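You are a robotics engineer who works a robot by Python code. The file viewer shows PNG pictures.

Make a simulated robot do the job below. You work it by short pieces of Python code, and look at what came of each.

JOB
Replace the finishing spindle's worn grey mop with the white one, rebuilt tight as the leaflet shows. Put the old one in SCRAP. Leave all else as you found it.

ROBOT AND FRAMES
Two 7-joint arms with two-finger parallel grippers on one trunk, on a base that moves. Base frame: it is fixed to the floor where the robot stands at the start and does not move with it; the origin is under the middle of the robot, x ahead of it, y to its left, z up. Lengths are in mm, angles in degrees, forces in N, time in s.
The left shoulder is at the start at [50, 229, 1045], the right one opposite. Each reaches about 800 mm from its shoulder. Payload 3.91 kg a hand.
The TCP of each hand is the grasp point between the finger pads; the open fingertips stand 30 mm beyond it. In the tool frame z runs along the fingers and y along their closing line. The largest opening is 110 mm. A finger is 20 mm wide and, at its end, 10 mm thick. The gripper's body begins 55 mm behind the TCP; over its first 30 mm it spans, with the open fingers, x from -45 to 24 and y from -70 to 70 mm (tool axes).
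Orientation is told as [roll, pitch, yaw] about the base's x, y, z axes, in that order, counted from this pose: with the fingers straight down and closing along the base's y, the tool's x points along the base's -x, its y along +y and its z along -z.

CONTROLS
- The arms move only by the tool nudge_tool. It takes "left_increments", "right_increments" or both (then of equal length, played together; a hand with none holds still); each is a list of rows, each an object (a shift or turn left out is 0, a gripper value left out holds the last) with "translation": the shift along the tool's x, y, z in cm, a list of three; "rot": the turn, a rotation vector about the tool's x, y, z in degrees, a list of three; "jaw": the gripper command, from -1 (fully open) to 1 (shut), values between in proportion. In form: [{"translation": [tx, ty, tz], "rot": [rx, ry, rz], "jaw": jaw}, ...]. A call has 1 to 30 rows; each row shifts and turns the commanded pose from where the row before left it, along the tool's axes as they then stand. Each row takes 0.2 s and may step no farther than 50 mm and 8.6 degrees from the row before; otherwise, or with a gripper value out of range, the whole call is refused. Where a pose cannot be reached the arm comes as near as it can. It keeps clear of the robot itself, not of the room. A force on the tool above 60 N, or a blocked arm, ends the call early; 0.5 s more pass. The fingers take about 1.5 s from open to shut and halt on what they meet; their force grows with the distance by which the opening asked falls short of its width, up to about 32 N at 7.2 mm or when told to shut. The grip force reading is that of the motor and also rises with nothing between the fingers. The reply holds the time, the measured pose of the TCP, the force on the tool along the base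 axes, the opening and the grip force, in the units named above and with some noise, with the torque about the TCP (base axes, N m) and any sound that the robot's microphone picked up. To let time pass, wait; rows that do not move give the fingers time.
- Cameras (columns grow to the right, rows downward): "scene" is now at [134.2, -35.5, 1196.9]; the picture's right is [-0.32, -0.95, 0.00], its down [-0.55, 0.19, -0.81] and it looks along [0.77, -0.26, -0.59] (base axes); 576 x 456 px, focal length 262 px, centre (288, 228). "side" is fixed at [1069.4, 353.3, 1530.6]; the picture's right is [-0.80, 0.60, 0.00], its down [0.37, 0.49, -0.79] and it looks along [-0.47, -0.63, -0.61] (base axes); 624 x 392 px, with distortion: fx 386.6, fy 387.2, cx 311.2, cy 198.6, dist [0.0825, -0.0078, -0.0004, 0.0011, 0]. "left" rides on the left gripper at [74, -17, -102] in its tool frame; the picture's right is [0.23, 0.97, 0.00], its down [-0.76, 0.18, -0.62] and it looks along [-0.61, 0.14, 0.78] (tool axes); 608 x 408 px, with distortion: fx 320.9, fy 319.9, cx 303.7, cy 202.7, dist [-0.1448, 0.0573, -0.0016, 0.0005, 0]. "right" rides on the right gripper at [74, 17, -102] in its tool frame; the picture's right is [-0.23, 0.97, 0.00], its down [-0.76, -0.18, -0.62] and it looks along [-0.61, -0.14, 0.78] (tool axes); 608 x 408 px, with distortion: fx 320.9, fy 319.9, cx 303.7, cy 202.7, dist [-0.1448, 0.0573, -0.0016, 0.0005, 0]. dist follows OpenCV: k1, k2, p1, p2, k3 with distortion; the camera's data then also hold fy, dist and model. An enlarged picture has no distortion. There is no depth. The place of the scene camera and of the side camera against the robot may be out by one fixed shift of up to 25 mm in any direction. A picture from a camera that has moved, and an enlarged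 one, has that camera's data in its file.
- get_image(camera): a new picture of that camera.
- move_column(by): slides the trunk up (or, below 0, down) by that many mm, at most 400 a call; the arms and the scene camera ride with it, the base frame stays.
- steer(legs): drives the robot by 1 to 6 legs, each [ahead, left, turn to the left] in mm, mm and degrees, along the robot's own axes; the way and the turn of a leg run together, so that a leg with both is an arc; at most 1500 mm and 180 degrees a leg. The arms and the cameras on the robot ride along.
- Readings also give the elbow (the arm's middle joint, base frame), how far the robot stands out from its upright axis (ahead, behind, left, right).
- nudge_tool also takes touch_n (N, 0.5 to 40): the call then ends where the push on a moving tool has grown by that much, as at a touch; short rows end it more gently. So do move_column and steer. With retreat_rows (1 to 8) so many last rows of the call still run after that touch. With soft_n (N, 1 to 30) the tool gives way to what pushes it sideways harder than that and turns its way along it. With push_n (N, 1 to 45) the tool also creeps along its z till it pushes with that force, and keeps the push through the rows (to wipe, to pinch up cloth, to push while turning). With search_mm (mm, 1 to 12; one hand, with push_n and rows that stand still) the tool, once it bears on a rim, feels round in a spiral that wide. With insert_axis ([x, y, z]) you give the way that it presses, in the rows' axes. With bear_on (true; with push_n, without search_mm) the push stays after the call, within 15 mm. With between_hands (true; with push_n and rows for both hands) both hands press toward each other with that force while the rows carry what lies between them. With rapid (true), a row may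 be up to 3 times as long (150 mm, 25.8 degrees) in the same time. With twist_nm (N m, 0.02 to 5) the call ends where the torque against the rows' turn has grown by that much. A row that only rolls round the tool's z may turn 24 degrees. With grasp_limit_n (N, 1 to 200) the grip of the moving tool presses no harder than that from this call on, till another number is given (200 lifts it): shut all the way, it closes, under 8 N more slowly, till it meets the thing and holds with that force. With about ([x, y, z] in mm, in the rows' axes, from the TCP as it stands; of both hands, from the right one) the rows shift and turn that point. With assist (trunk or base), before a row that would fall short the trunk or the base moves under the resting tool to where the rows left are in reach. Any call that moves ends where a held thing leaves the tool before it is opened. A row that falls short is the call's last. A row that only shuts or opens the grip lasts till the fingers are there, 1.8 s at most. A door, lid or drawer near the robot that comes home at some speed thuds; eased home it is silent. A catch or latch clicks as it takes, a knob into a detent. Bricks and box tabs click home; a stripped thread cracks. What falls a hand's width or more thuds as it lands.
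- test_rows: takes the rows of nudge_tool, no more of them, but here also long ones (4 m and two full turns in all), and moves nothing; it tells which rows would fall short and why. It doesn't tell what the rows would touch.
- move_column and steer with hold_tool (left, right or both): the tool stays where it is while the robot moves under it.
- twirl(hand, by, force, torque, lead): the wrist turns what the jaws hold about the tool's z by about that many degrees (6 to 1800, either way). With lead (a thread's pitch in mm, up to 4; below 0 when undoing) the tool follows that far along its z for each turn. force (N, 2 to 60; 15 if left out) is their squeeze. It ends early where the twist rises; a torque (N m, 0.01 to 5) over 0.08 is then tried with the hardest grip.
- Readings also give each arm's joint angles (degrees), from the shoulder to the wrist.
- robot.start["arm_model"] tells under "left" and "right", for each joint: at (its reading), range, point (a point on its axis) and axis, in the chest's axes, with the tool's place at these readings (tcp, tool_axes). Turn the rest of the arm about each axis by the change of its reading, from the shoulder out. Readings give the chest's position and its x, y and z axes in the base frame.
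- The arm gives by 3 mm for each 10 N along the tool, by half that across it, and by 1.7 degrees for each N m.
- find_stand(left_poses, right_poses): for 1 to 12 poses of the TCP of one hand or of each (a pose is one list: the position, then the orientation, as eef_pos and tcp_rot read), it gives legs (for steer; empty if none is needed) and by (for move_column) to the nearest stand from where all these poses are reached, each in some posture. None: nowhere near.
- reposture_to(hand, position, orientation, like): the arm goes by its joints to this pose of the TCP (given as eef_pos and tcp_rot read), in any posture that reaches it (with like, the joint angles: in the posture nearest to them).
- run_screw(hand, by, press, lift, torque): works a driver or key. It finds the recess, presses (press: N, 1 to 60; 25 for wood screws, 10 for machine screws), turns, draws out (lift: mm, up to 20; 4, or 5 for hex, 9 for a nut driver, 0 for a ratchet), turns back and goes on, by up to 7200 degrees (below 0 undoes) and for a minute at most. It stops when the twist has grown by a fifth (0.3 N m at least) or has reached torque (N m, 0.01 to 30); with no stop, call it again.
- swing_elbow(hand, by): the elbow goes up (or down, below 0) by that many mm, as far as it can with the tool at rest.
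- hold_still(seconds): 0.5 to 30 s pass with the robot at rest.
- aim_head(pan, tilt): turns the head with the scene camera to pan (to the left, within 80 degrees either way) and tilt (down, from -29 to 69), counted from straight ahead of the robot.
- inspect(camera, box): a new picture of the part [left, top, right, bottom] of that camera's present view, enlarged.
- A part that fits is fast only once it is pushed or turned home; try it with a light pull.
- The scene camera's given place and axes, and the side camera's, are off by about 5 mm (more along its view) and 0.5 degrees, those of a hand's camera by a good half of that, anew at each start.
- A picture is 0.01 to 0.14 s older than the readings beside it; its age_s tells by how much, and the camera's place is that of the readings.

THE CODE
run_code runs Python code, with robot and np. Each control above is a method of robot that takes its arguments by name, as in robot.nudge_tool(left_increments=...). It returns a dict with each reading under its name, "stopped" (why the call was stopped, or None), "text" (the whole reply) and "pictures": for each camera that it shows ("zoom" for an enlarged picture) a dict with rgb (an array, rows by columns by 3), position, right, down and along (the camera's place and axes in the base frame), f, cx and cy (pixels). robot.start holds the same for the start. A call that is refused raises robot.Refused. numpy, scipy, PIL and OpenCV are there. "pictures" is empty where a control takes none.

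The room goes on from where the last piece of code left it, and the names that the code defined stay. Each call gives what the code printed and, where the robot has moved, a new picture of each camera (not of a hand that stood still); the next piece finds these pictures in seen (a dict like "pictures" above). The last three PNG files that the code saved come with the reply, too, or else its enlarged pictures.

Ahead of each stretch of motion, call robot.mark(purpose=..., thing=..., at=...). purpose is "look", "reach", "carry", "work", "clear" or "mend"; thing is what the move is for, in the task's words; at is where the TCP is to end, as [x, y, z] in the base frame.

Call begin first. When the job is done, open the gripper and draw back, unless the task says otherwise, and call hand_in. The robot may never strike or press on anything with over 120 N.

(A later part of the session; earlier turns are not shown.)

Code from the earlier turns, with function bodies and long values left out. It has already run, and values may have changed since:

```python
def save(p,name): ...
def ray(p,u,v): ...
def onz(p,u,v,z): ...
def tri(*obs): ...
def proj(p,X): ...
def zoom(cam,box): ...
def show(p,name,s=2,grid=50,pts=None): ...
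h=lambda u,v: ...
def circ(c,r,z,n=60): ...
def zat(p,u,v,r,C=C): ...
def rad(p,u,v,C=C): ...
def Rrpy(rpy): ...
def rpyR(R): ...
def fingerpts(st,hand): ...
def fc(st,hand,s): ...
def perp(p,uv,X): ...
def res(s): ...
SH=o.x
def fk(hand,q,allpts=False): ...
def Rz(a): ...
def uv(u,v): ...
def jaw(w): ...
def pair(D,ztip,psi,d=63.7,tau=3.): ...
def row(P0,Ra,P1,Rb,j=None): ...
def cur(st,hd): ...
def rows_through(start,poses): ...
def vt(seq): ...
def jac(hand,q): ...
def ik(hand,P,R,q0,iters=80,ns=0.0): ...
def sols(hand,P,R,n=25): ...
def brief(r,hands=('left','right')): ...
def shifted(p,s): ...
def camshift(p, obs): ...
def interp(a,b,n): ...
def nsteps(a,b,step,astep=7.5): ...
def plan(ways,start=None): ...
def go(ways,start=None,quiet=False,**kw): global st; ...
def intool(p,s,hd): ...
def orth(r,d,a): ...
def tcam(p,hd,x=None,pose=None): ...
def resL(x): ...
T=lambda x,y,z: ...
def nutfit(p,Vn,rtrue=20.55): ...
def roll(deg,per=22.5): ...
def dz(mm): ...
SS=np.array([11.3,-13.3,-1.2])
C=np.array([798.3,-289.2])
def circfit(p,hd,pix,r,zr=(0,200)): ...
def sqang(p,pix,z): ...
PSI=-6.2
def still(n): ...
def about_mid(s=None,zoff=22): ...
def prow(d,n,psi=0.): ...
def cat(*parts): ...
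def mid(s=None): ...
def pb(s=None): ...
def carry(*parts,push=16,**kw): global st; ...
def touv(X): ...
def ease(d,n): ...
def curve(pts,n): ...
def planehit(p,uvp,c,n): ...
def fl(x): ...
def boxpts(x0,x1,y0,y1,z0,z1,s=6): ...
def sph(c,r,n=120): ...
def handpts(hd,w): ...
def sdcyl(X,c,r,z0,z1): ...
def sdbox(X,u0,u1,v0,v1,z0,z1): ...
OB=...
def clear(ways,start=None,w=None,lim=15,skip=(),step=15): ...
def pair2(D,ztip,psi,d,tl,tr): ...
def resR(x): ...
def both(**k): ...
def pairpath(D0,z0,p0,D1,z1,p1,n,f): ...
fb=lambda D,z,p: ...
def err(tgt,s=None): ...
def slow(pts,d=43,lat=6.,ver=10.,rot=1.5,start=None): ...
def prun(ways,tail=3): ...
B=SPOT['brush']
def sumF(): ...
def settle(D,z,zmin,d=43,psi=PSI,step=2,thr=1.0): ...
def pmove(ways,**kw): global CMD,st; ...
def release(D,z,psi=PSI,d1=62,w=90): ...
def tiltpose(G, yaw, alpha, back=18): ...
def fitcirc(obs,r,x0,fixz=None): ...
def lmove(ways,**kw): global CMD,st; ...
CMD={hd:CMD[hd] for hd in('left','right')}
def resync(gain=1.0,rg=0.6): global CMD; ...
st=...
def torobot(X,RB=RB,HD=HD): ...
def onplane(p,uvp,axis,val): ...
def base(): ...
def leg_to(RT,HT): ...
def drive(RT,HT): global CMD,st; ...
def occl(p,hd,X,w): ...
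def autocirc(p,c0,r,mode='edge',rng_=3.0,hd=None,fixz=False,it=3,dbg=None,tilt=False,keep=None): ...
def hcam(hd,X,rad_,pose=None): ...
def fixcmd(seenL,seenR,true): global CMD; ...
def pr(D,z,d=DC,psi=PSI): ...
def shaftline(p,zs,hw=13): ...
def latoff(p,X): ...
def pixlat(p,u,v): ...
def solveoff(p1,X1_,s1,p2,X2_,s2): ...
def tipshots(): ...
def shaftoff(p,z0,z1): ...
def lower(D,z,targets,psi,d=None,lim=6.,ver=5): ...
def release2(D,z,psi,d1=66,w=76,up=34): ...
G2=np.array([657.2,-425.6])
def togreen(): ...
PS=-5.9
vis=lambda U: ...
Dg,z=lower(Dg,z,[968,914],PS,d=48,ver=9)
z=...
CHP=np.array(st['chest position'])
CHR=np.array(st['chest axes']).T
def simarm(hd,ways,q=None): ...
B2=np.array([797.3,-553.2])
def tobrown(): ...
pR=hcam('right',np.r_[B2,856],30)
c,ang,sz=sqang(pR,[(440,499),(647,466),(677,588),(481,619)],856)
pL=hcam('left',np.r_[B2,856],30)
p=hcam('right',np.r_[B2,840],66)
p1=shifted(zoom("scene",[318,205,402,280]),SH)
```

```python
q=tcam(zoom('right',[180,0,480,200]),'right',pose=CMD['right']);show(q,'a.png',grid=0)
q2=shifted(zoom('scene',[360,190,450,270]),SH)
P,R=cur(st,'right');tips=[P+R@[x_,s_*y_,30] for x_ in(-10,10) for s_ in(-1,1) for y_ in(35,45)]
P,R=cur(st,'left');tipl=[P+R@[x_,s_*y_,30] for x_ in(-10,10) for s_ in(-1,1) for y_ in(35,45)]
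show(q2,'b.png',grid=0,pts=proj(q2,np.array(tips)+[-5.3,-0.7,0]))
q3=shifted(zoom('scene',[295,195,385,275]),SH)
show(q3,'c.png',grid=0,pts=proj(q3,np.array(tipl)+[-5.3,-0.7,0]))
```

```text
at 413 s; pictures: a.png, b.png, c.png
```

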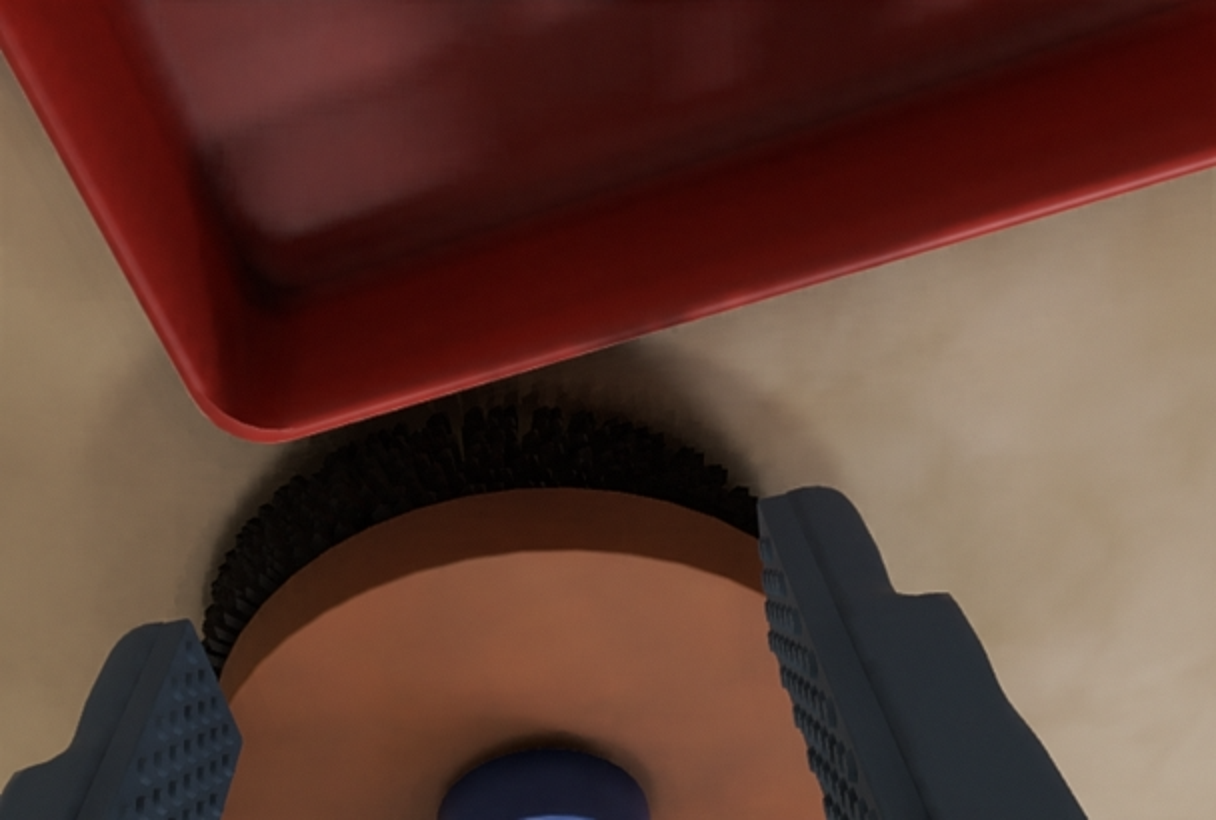

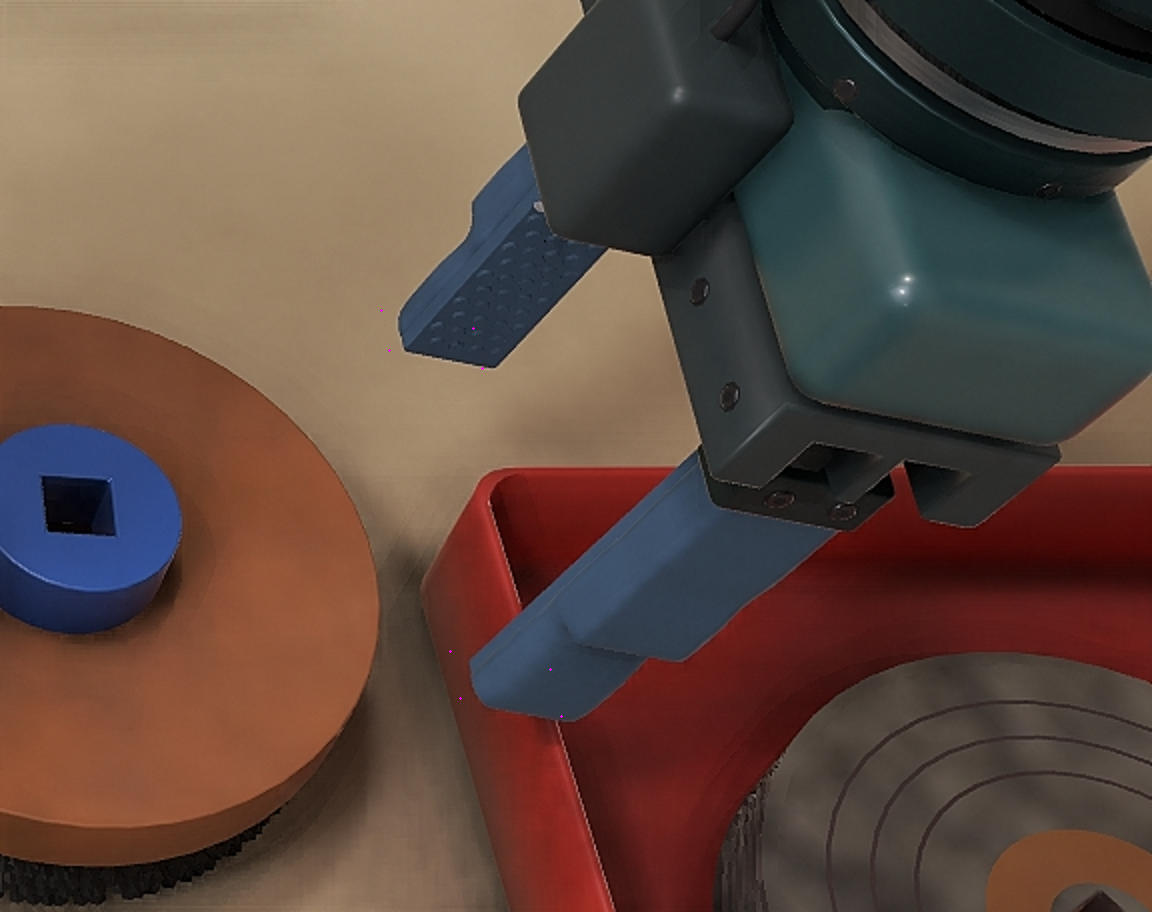

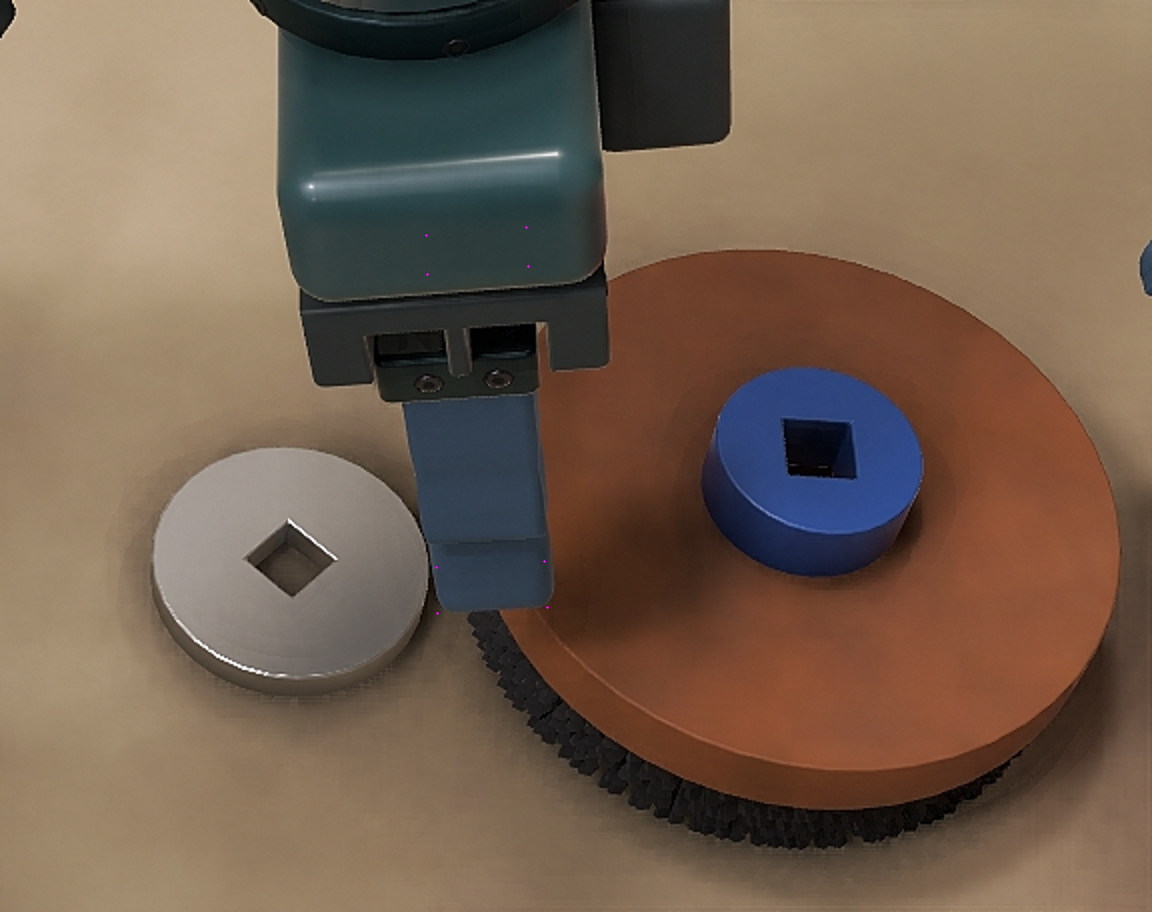

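```python
print([touv(onz(q,*h(u_,v_),838)[:2]).round(1) for u_,v_ in[(300,438),(700,320),(1100,203)]],touv(np.array([803.4,-545.5])))
B2=np.array([798.8,-553.5])
fixcmd(np.array([802.3,-554.8,856.8]),np.array([803.4,-545.5,857.3]),[B2[0],B2[1],856])
PG=-7.1;TOE={'left':-0.7,'right':1.2}
robot.mark(purpose="reach",thing="brown disc",at=[B2[0],B2[1],861])
pmove([{**pr(B2,850,66.5,PG),'n':2},{**pr(B2,831.5,66,PG),'n':3},{**pr(B2,831.5,62,PG),'n':2},{**pr(B2,832,55,PG),'n':3},{**pr(B2,832,55,PG),'n':2}])
err(CMD)
p1=shifted(zoom("scene",[310,195,410,280]),SH)
p2=shifted(zoom("side",[170,165,245,230]),SS)
```

```text
[array([  49.6, -340.7]), array([  -6.8, -344.1]), array([ -56.5, -347. ])] [  32.75040478 -254.25009535]
t 415.1 None mid [ 802.1 -550.1  864.8] sep 132.9 psi -6.6 dz -8.5 sumF [-3.4  0.2 18.6] Fl [-1.45 18.89  2.83] Fr [ -1.99 -18.72  15.82] rot [-0.4, -10.5, -97.8] [0.6, -10.8, 83.2] M [0.53, 0.29, -0.36] [-0.28, 0.57, 0.17] out [540.0, 295.0, 295.0, 496.0] chest z 1219.7 {}
   w 70.3 71.9 el [684.8, -182.2, 1070.4] [556.1, -815.8, 1141.9]
  err left [ 3.2  8.5 -0.8] [ 1.5  0.2 -0.5]
  err right [ 3.1 -1.7  7.7] [-1.1  0.7 -0.1]
at 415 s; pictures: scene, right, left, side, 451_zoom.png, 452_zoom.png
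```

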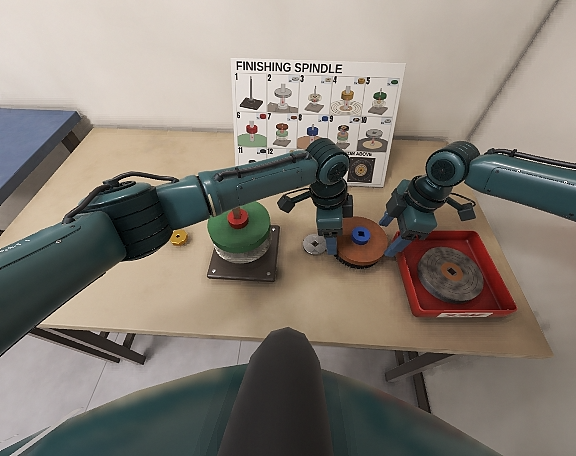

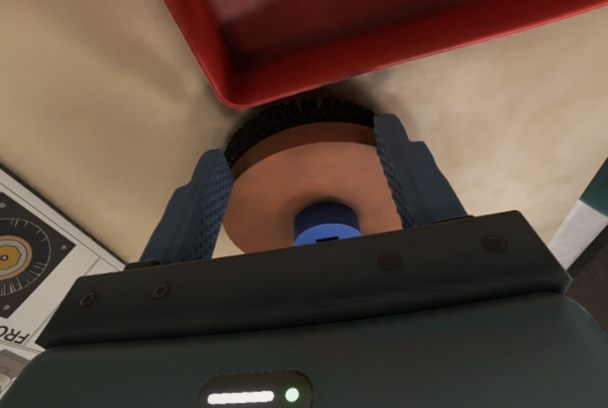

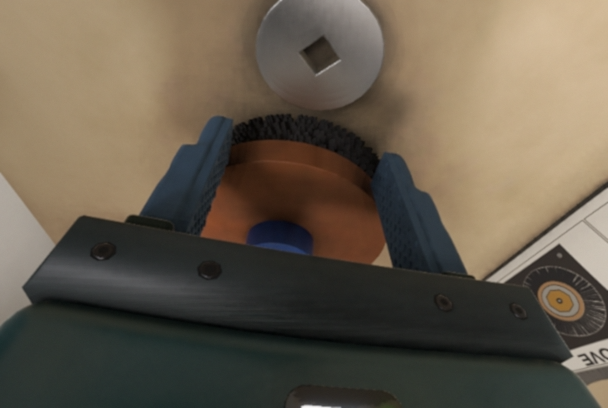

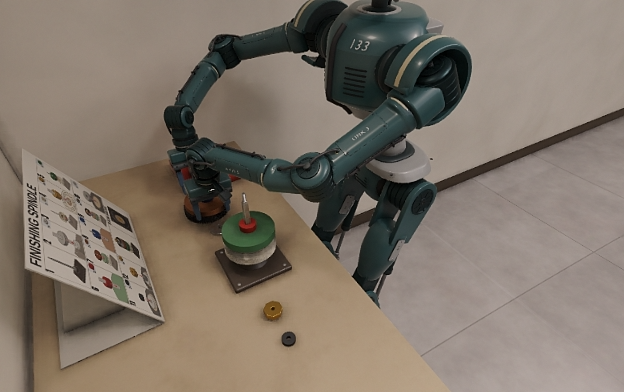

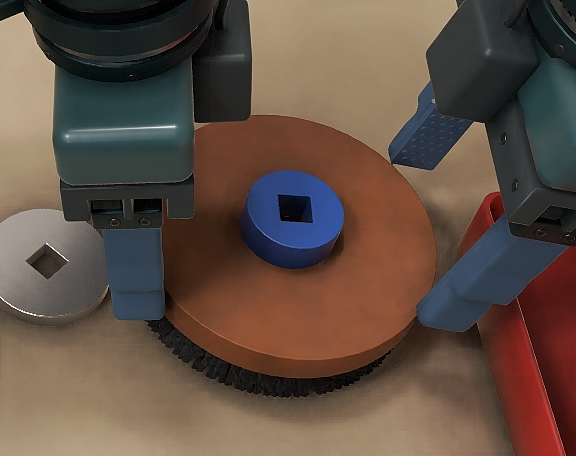

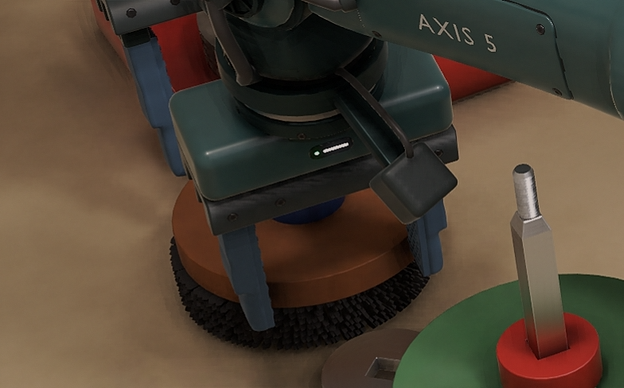

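```python
robot.mark(purpose="mend",thing="brown disc",at=[B2[0],B2[1],861])
CMD={'left':(CMD['left'][0]+[3,0,0],CMD['left'][1]),'right':(CMD['right'][0]+[3,3,0],CMD['right'][1])}
a=pr(B2,832,64.5,PG);b=pr(B2,843,66,PG)
pmove([{'left':pr(B2+[2,0],832,62,PG)['left'],'right':pr(B2+[2,0],841,60,PG)['right'],'n':3},{'left':a['left'],'right':pr(B2,843,68,PG)['right'],'n':2},{'left':a['left'],'right':pr(B2,831.5,68,PG)['right'],'n':3},{'left':a['left'],'right':pr(B2,831.5,68,PG)['right'],'n':2}])
err(CMD)
p1=shifted(zoom("scene",[310,195,410,280]),SH)
p2=shifted(zoom("side",[170,165,245,230]),SS)
```

```text
t 417.2 None mid [ 798.2 -553.   862.5] sep 138.7 psi -6.8 dz 0.8 sumF [ 0.3  0.  -0.5] Fl [ 0.26  0.02 -0.33] Fr [ 0.02 -0.01 -0.14] rot [0.0, -12.1, -97.3] [-0.3, -12.0, 82.8] M [0.02, 0.0, 0.01] [-0.01, 0.01, 0.0] out [536.0, 295.0, 295.0, 504.0] chest z 1219.5 {}
   w 69.3 70.1 el [682.6, -172.8, 1070.2] [545.3, -822.0, 1137.8]
  err left [-1.1 -0.9  1.6] [-0.1  0.  -0.2]
  err right [0.5 5.3 1.3] [-0.  -0.3 -0.2]
at 417 s; pictures: scene, right, side, 456_zoom.png, 457_zoom.png
```

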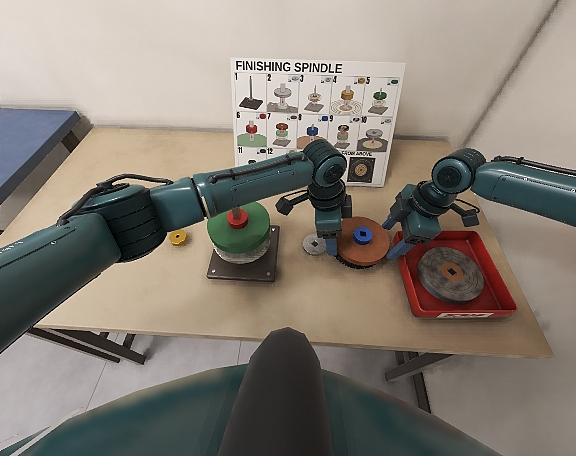

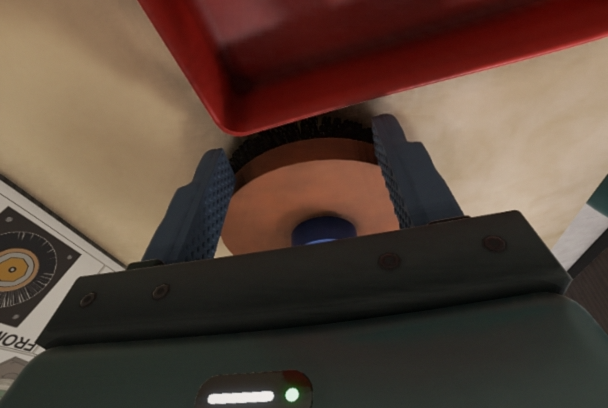

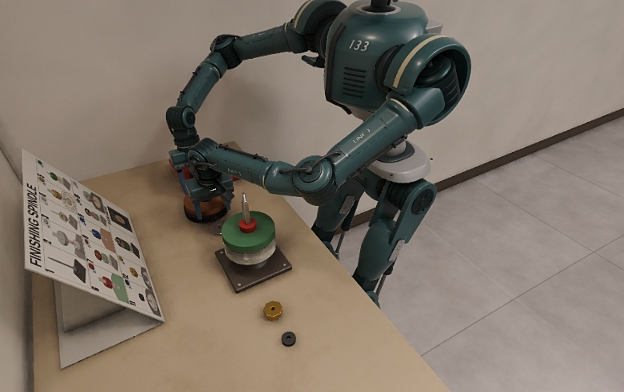

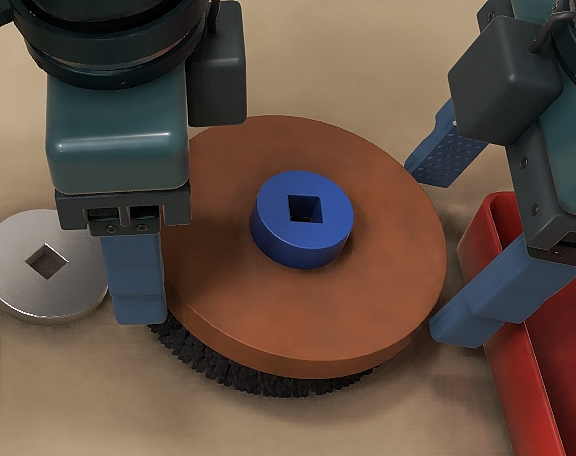

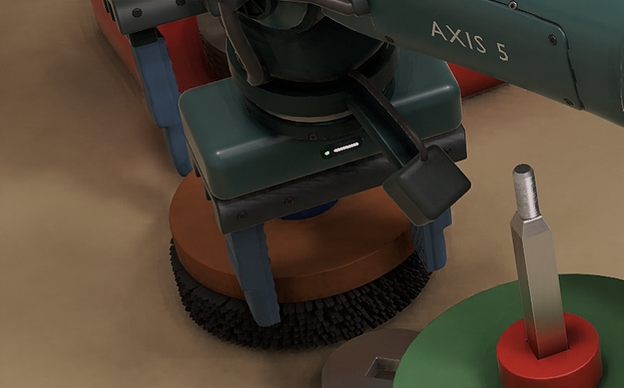

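```python
print(autocirc(p1,[793,-558,856],20,'edge',4,None,fixz=True),autocirc(p1,[793,-558,840],62.5,'edge',3,None,fixz=True,keep=lambda U:U[:,1]<0.6,dbg='a.png'))
q=shifted(zoom("scene",[345,220,380,250]),SH);show(q,'b.png',grid=0)
for hd in('left','right'):
    p=hcam(hd,np.r_[798.8,-557.5,840],66);print(hd,'rim',autocirc(p,[798.8,-557.5,840],62.5,'edge',5,hd,fixz=True),autocirc(p,[798.8,-557.5,840],62.5,'edge',5,hd))
```

```text
(array([ 793.5, -558. ,  856. ]), 116, 120) (array([ 793.4, -558.2,  840. ]), 55, 82)
left rim (array([ 800. , -554.6,  840. ]), 16, 21) (array([ 800.3, -561.6,  832.6]), 16, 21)
right rim (array([ 798.6, -558.2,  840. ]), 21, 21) (array([ 798.7, -557.8,  839.6]), 21, 21)
at 417 s; pictures: a.png, b.png
```

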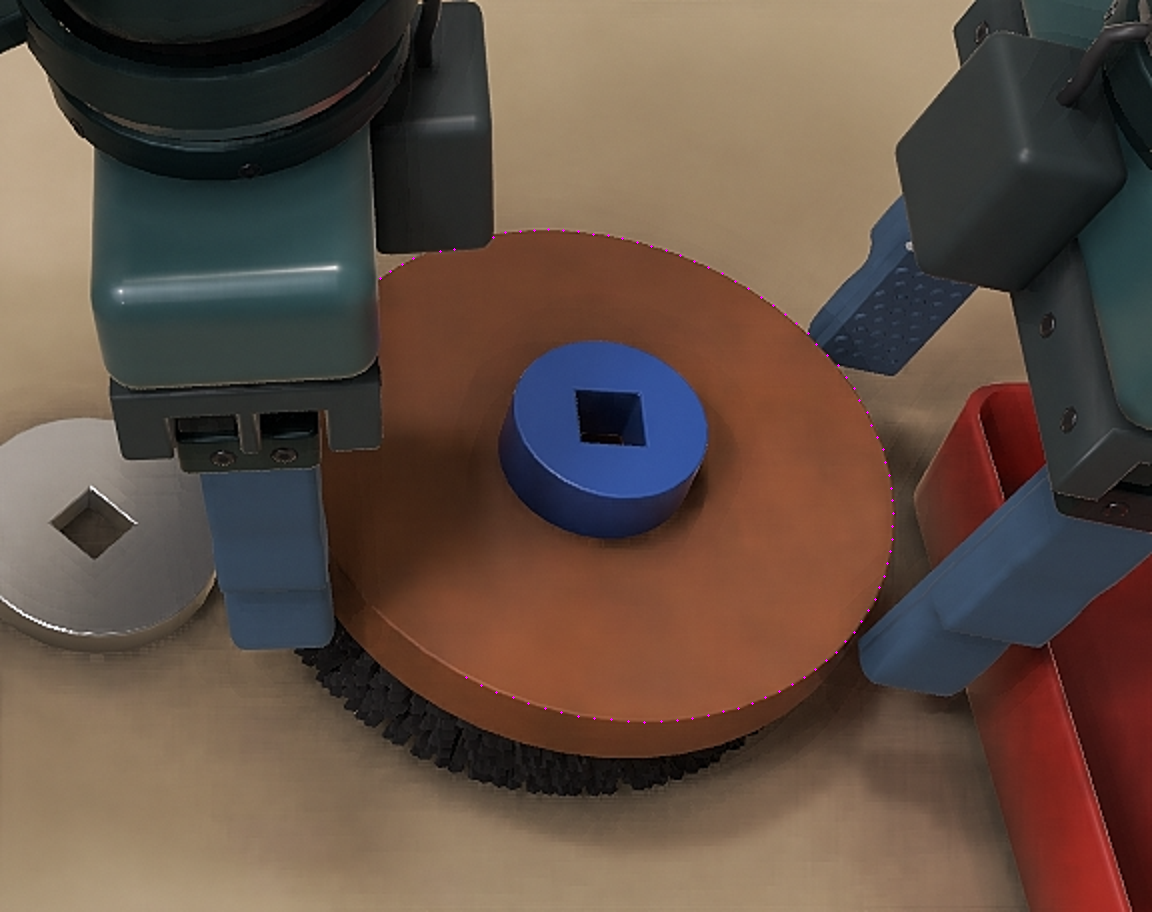

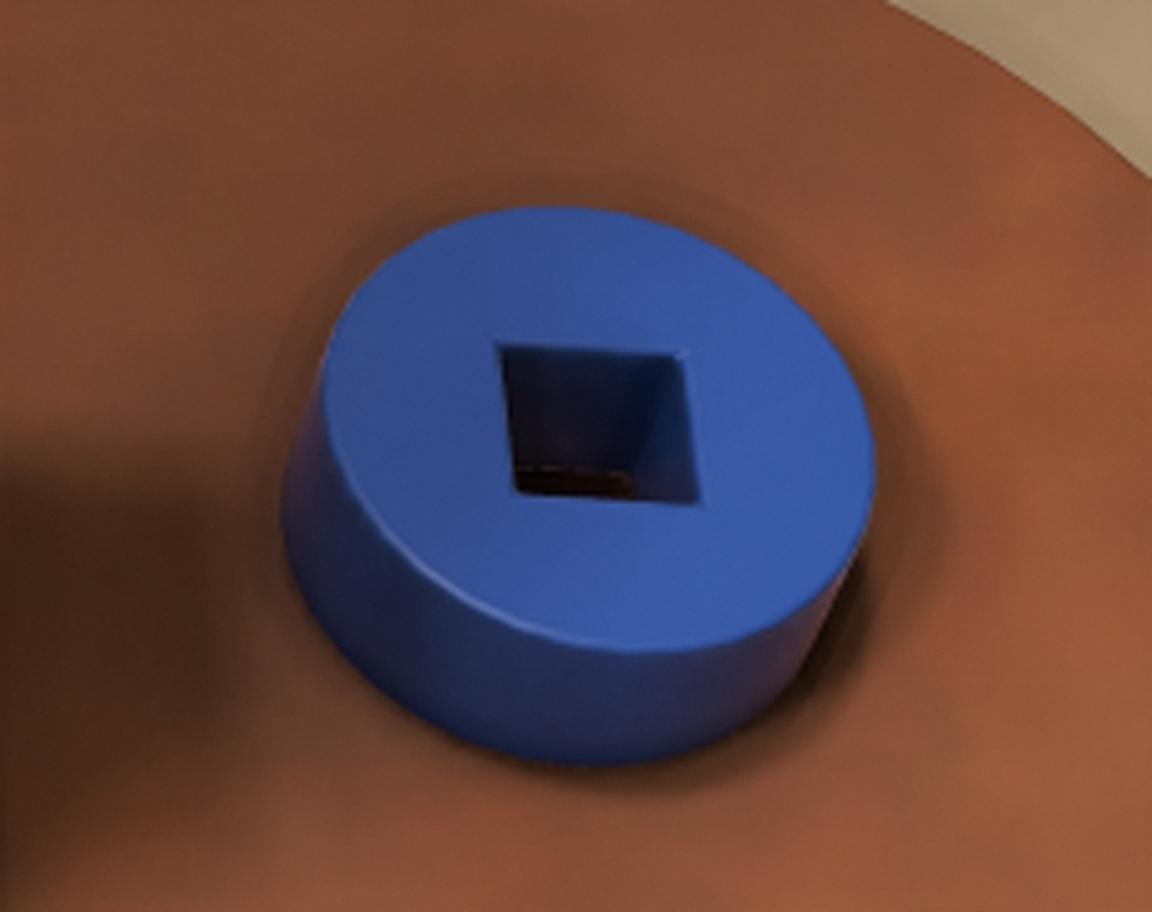

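```python
print(sqang(q,[(494,341),(686,351),(704,507),(514,495)],856))
B2=np.array([798.9,-557.6])
CMD={'left':(CMD['left'][0]+[-1,-1.5,1.0],CMD['left'][1]),'right':(CMD['right'][0]+[0.3,1,0.6],CMD['right'][1])}
robot.mark(purpose="carry",thing="brown disc",at=[C[0],C[1],972])
pmove([{**pr(B2,831.5,61.5,PG),'n':2},{**pr(B2,832,55,PG),'n':3},{**pr(B2,833,48,PG),'n':3},{**pr(B2,833,48,PG),'n':2}])
if not st['stopped'] and abs(st['left_mean force'][1])>20 and abs(st['left_mean force'][1])<42:
    pmove([{**pr(B2,837,48,PG),'n':1},{**pr(B2,849,48,PG),'n':2},{**pr(B2,849,48,PG),'n':3}])
p1=shifted(zoom("scene",[310,195,410,280]),SH)
p2=shifted(zoom("side",[170,165,245,230]),SS)
```

```text
(array([ 793.5, -558.3,  856. ]), -6.7, np.float64(14.0))
t 419.3 None mid [ 800.1 -556.   861.7] sep 130.8 psi -7.2 dz -0.6 sumF [-2.2  1.9  8.1] Fl [ 0.5  28.12  5.38] Fr [ -2.74 -26.19   2.7 ] rot [-0.3, -9.7, -97.2] [-0.2, -9.8, 82.8] M [0.7, 0.0, -0.07] [-0.74, 0.03, -0.16] out [540.0, 295.0, 295.0, 500.0] chest z 1219.7 {}
   w 70.0 70.1 el [683.0, -190.7, 1079.3] [553.1, -814.4, 1138.6]
t 420.6 None mid [ 800.4 -555.2  875. ] sep 133.4 psi -6.7 dz -2.8 sumF [-0.1 -0.  -1.4] Fl [ 1.16 27.21 -1.04] Fr [ -1.29 -27.23  -0.36] rot [-0.4, -9.5, -97.3] [0.0, -9.7, 82.6] M [0.77, -0.04, -0.09] [-0.75, 0.02, -0.2] out [540.0, 295.0, 295.0, 502.0] chest z 1219.7 {}
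   w 70.3 69.9 el [687.2, -190.6, 1080.8] [553.9, -818.1, 1147.1]
at 421 s; pictures: scene, right, left, side, 468_zoom.png, 469_zoom.png
```

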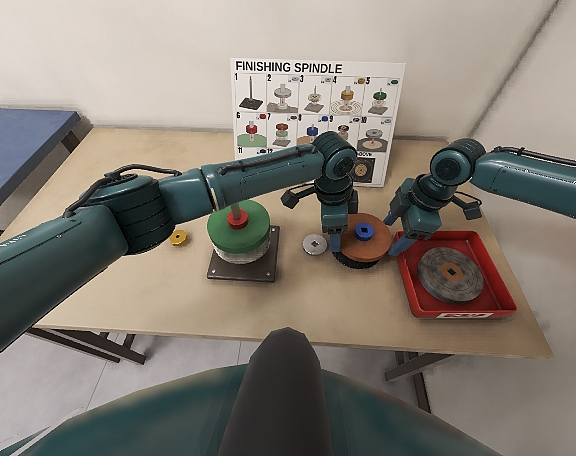

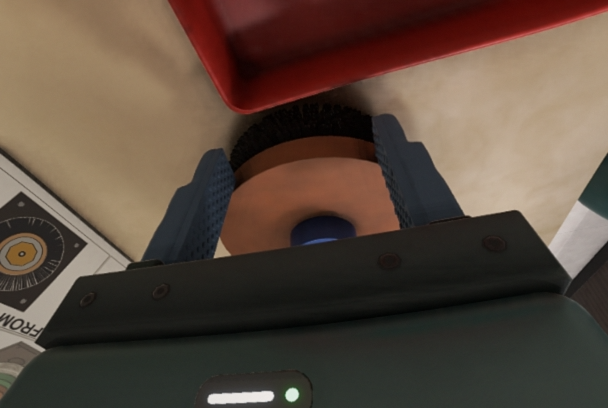

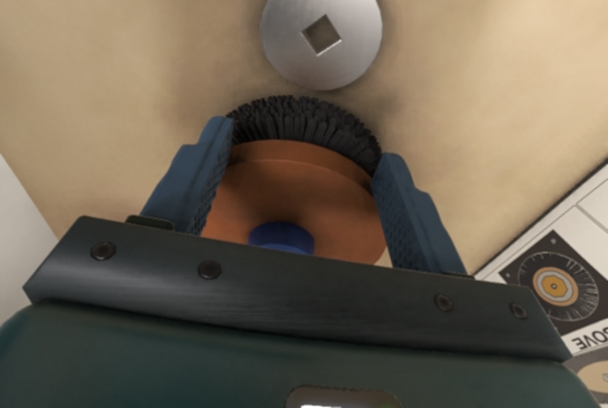

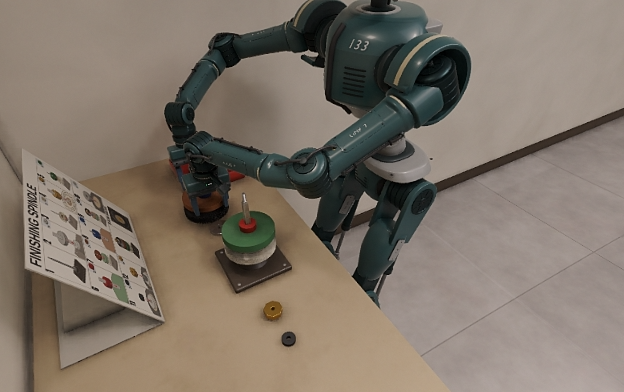

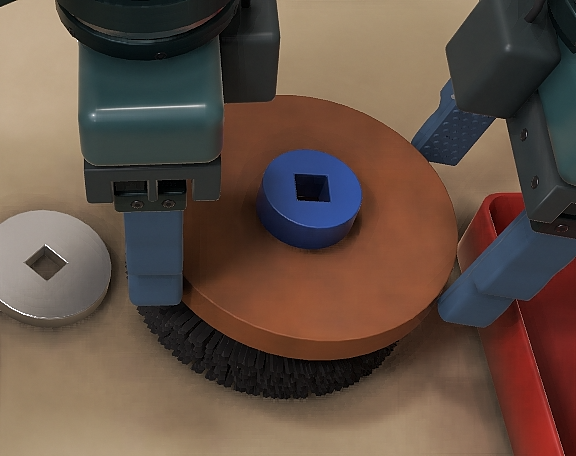

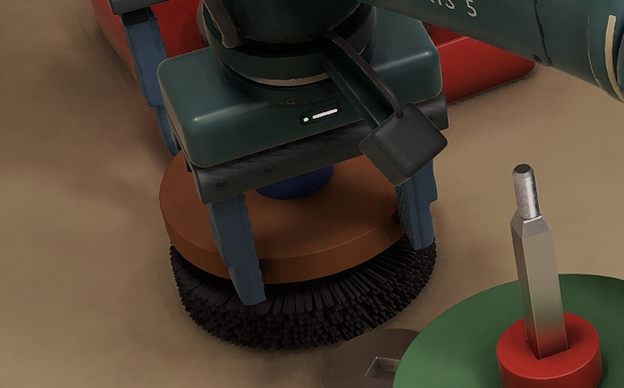

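```python
PS=-6.2
Dg=np.array([794.8,-290.8])
ways=slow([(B2,849,PG),(uv(25,-255),905,PG),(uv(16,-200),1005,-6.8),(uv(8,-140),1043,-6.5),(Dg+[-1,-12],1043,PS),(Dg,1040,PS)],d=48,lat=7,ver=12)
OB['brush']=lambda X:sdcyl(X,B,63,800,825)
print(len(ways),clear(ways,None,70,lim=22))
ok=prun(ways,tail=3);z=1040
p1,p2=tipshots()
```

```text
47 {}
t 426.1 None mid [ 793.8 -439.7 1063.7] sep 131.1 psi -5.9 dz -2.2 sumF [ 0.9 -0.3 -1.4] Fl [ 2.9 35.7 -2.3] Fr [ -2.  -36.    0.9] rot [-0.2, -8.9, -96.5] [-0.1, -9.2, 83.4] M [1.03, -0.04, -0.11] [-0.98, 0.09, -0.08] out [519.0, 295.0, 386.0, 451.0] chest z 1217.5 {}
   w 70.6 70.3 el [712.6, -76.4, 1152.0] [608.7, -777.3, 1218.9]
t 431.1 None mid [ 797.2 -289.4 1068.4] sep 129.4 psi -5.9 dz -0.1 sumF [-0.   0.4 -2. ] Fl [ 2.76 37.62 -1.53] Fr [ -2.79 -37.26  -0.48] rot [-0.3, -8.6, -96.0] [0.1, -8.7, 83.9] M [1.04, -0.19, -0.09] [-1.07, 0.16, -0.1] out [505.0, 295.0, 506.0, 319.0] chest z 1217.9 {}
   w 70.5 70.7 el [663.9, 43.9, 1153.1] [663.9, -654.5, 1234.2]
at 431 s; pictures: scene, right, left, side, 475_zoom.png, 476_zoom.png
```

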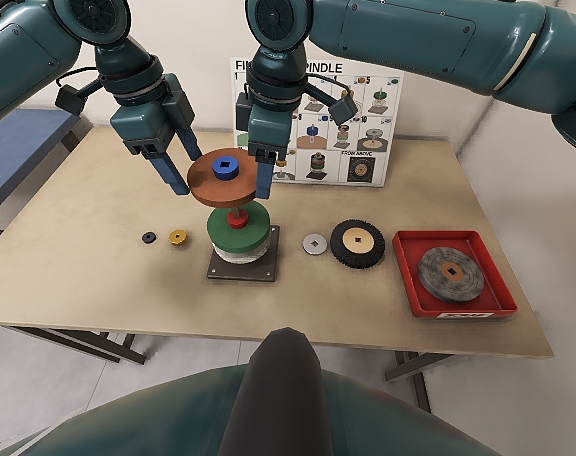

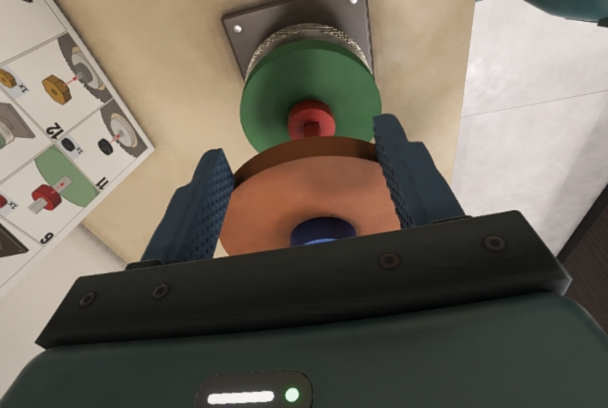

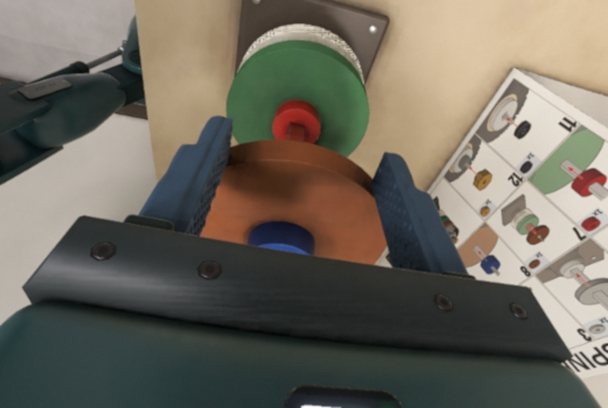

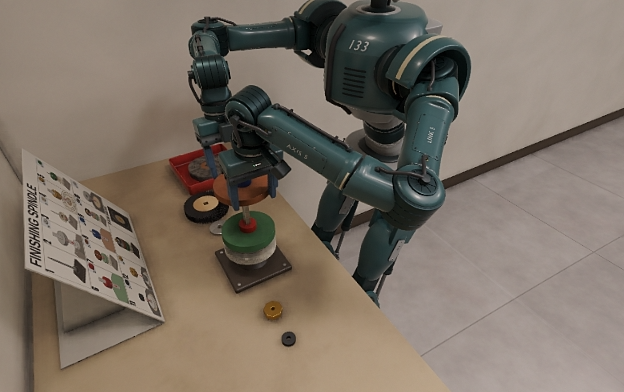

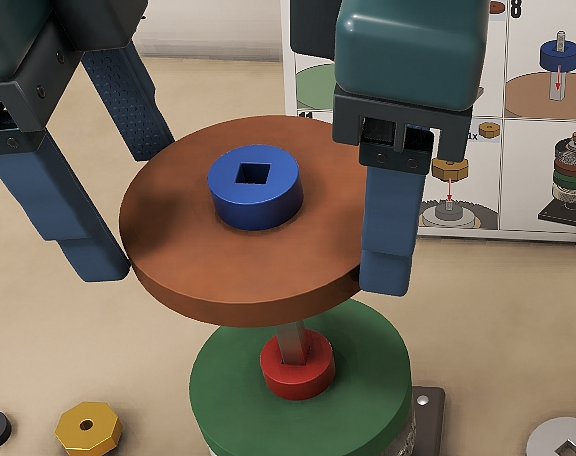

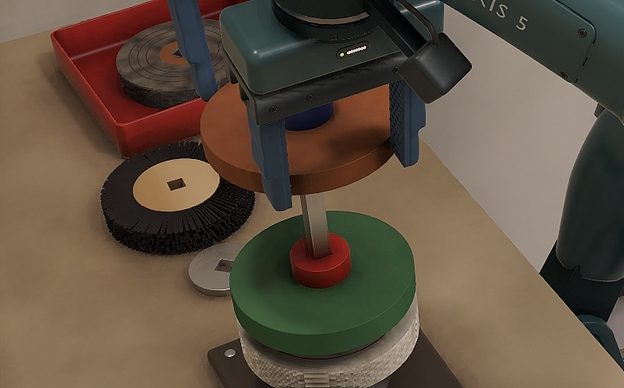

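```python
r1=autocirc(p1,[790.5,-290.5,1066],20,'edge',4,None);print(r1)
rt=autocirc(p1,[790.5,-290.5,1050],62.5,'edge',4,None,tilt=True,keep=vis,dbg='a.png');print(rt)
r2=autocirc(p2,[797,-289.5,1032],62.5,'edge',4,None,fixz=True,dbg='b.png',keep=lambda U:U@np.array([0.39,0.92,0])>0.1);print(r2)
ref1=autocirc(p1,[793,-289.5,935.5],20,'edge',3,None,fixz=True);ref1b=autocirc(p1,[793,-289.5,919.5],62.5,'edge',3,None,fixz=True,keep=lambda U:U[:,0]<0.6);print(ref1,ref1b,latoff(p1,ref1[0])[1],latoff(p1,ref1b[0])[1])
s2=shaftoff(p2,945,975);print(s2)
print(solveoff(p1,r1[0],-0.6,p2,r2[0],0.2),solveoff(p1,rt[0],-0.6,p2,r2[0],0.2))
qb=shifted(zoom("scene",[322,210,394,276]),SH);show(qb,'c.png',grid=0)
```

```text
(array([ 792. , -290.6, 1066.2]), 114, 120)
(array([ 7.898510e+02, -2.911000e+02,  1.052108e+03, -2.000000e-03,
        5.000000e-03]), 72, 81)
(array([ 796.5, -291. , 1032. ]), 30, 51)
(array([ 793. , -289.2,  935.5]), 87, 111) (array([ 792.2, -289.2,  919.5]), 36, 62) -1.304619491018908 -1.5015431877764693
(array([0.66256251, 0.00528071]), 20)
[-1.08 -0.69] [-1.06 -0.64]
at 431 s; pictures: a.png, b.png, c.png
```

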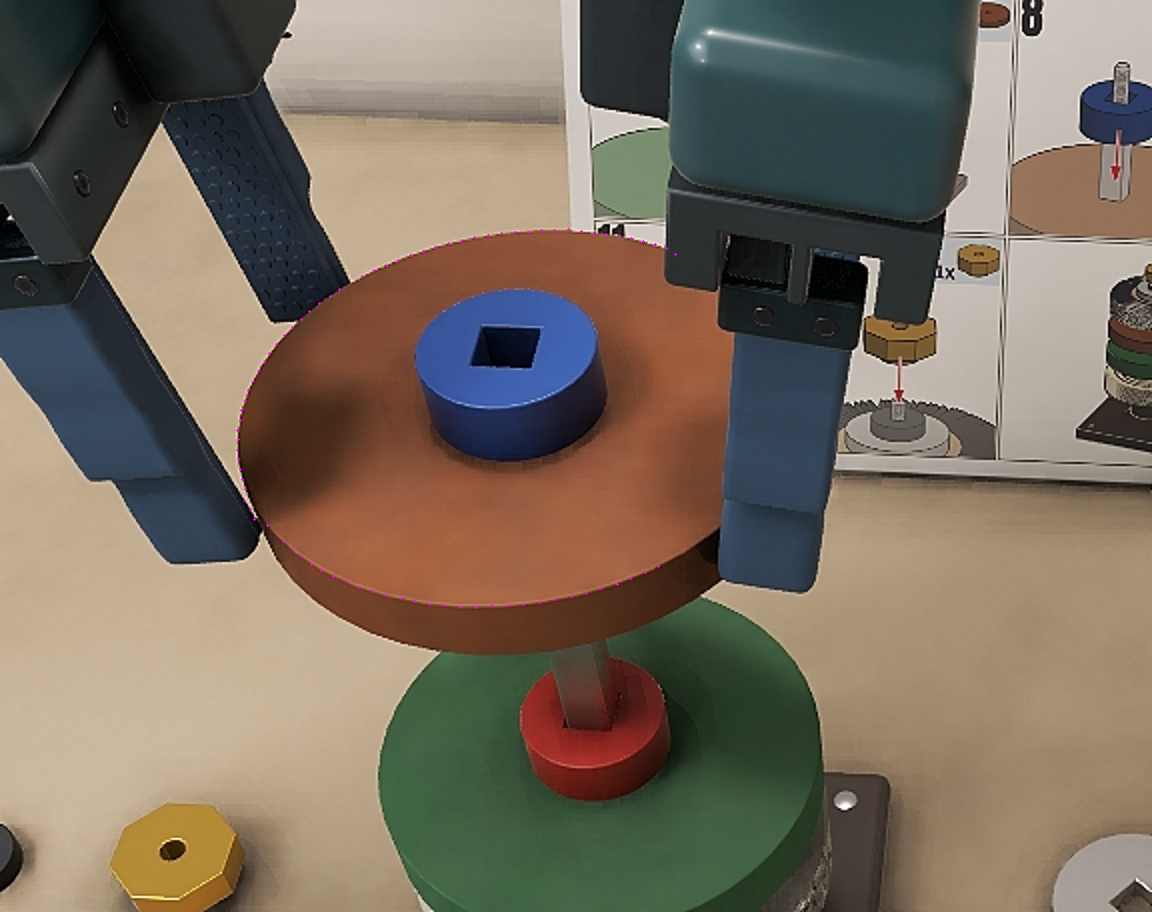

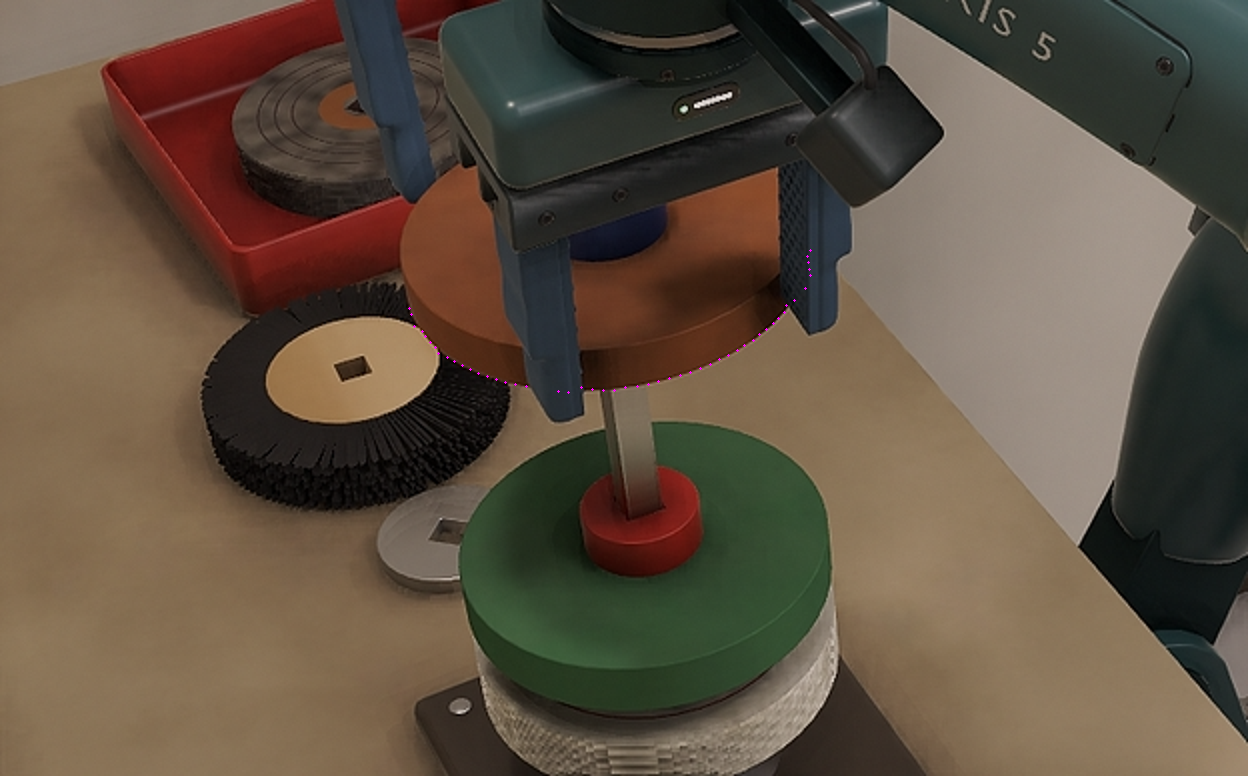

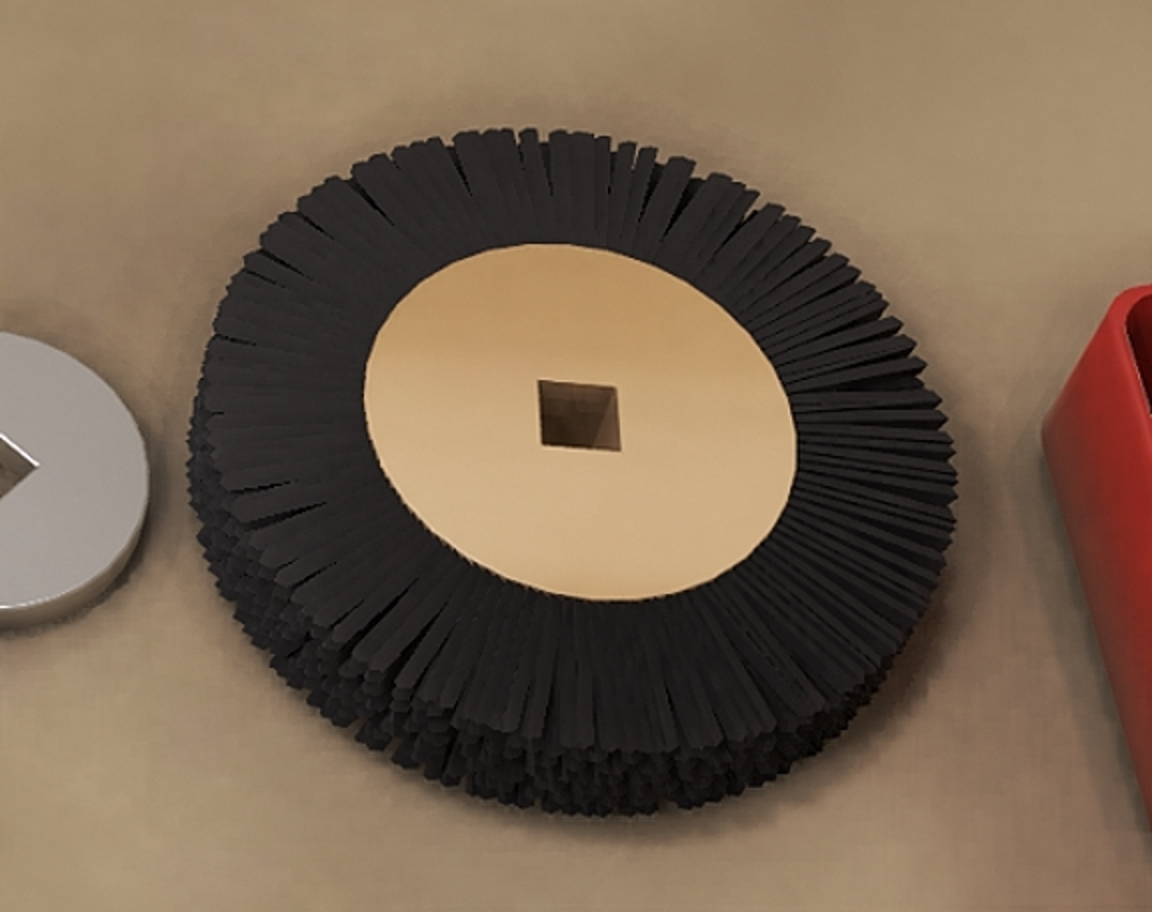

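```python
ang=sqang(p1,[(483,324),(543,326),(533,367),(470,365)],1066);print(ang)
print('brush',sqang(qb,[(538,379),(617,386),(621,452),(542,445)],825))
PS=PS+float(np.clip(-5.7-ang[1],-1.5,1.5))*0.7;print(PS)
Dg=Dg+np.array([1.2,1.0])
pmove([{**pr(Dg,1034,48.5,PS),'n':2}])
Dg,z=lower(Dg,1034,[1020,1002,992,982],PS,d=48.5,ver=5)
p1,p2=tipshots()
```

```text
(array([ 792.8, -290.9, 1066. ]), -5.4, np.float64(13.8))
brush (array([ 797.5, -554.2,  825. ]), -8.9, np.float64(13.4))
-6.41
t 431.8 None mid [ 797.8 -288.7 1060.8] sep 131.3 psi -6.5 dz -1.7 sumF [ 0.5 -0.1 -2.1] Fl [ 2.2 36.5 -1.4] Fr [ -1.7 -36.6  -0.7] rot [-0.3, -8.8, -96.2] [0.0, -8.8, 83.9] M [1.04, -0.2, -0.15] [-1.04, 0.21, -0.15] out [505.0, 295.0, 507.0, 318.0] chest z 1217.9 {}
   w 70.5 70.7 el [657.8, 48.4, 1148.3] [663.2, -656.8, 1229.7]
t 432.9 None mid [ 798.2 -288.4 1048.4] sep 130.9 psi -5.7 dz -3.0 sumF [-0.4  0.6 -2.5] Fl [ 2.62 35.53 -2.18] Fr [ -3.   -34.97  -0.3 ] rot [-0.3, -8.8, -96.1] [0.0, -8.9, 84.1] M [1.0, -0.12, -0.03] [-0.97, 0.18, -0.09] out [505.0, 295.0, 508.0, 318.0] chest z 1217.9 {}
   w 70.5 70.8 el [658.2, 48.5, 1142.2] [662.0, -657.4, 1221.5]
t 434.2 None mid [ 799.  -287.4 1030.4] sep 129.8 psi -6.1 dz -3.0 sumF [-0.5 -3.4  0.6] Fl [ 2.72 34.05 -1.81] Fr [ -3.18 -37.41   2.41] rot [-0.3, -8.8, -95.9] [0.0, -8.9, 84.1] M [0.98, -0.15, -0.01] [-0.97, 0.14, -0.05] out [506.0, 295.0, 509.0, 317.0] chest z 1217.9 {}
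   w 70.5 70.8 el [653.6, 51.9, 1138.0] [663.4, -656.8, 1209.1]
t 435.1 None mid [ 799.1 -288.8 1020.6] sep 129.8 psi -6.0 dz -2.8 sumF [-0.2  0.1 -2.2] Fl [ 3.06 34.43 -2.41] Fr [ -3.31 -34.28   0.24] rot [-0.3, -8.9, -95.8] [0.0, -9.0, 84.2] M [0.98, -0.13, -0.03] [-0.95, 0.12, -0.02] out [506.0, 295.0, 509.0, 318.0] chest z 1217.9 {}
   w 70.7 70.8 el [652.3, 49.0, 1130.2] [664.2, -654.5, 1207.9]
t 436.0 None mid [ 797.9 -288.2 1010.2] sep 130.9 psi -6.1 dz -4.0 sumF [-0.2 -0.9 -2.7] Fl [ 3.96 32.2  -2.53] Fr [ -4.11 -33.06  -0.16] rot [-0.3, -8.9, -95.7] [-0.1, -8.9, 84.3] M [0.96, -0.13, 0.13] [-0.91, 0.13, -0.02] out [507.0, 295.0, 509.0, 318.0] chest z 1217.9 {}
   w 70.7 70.8 el [649.3, 49.9, 1127.3] [664.0, -658.1, 1202.9]
at 436 s; pictures: scene, right, left, side, 489_zoom.png, 490_zoom.png
```

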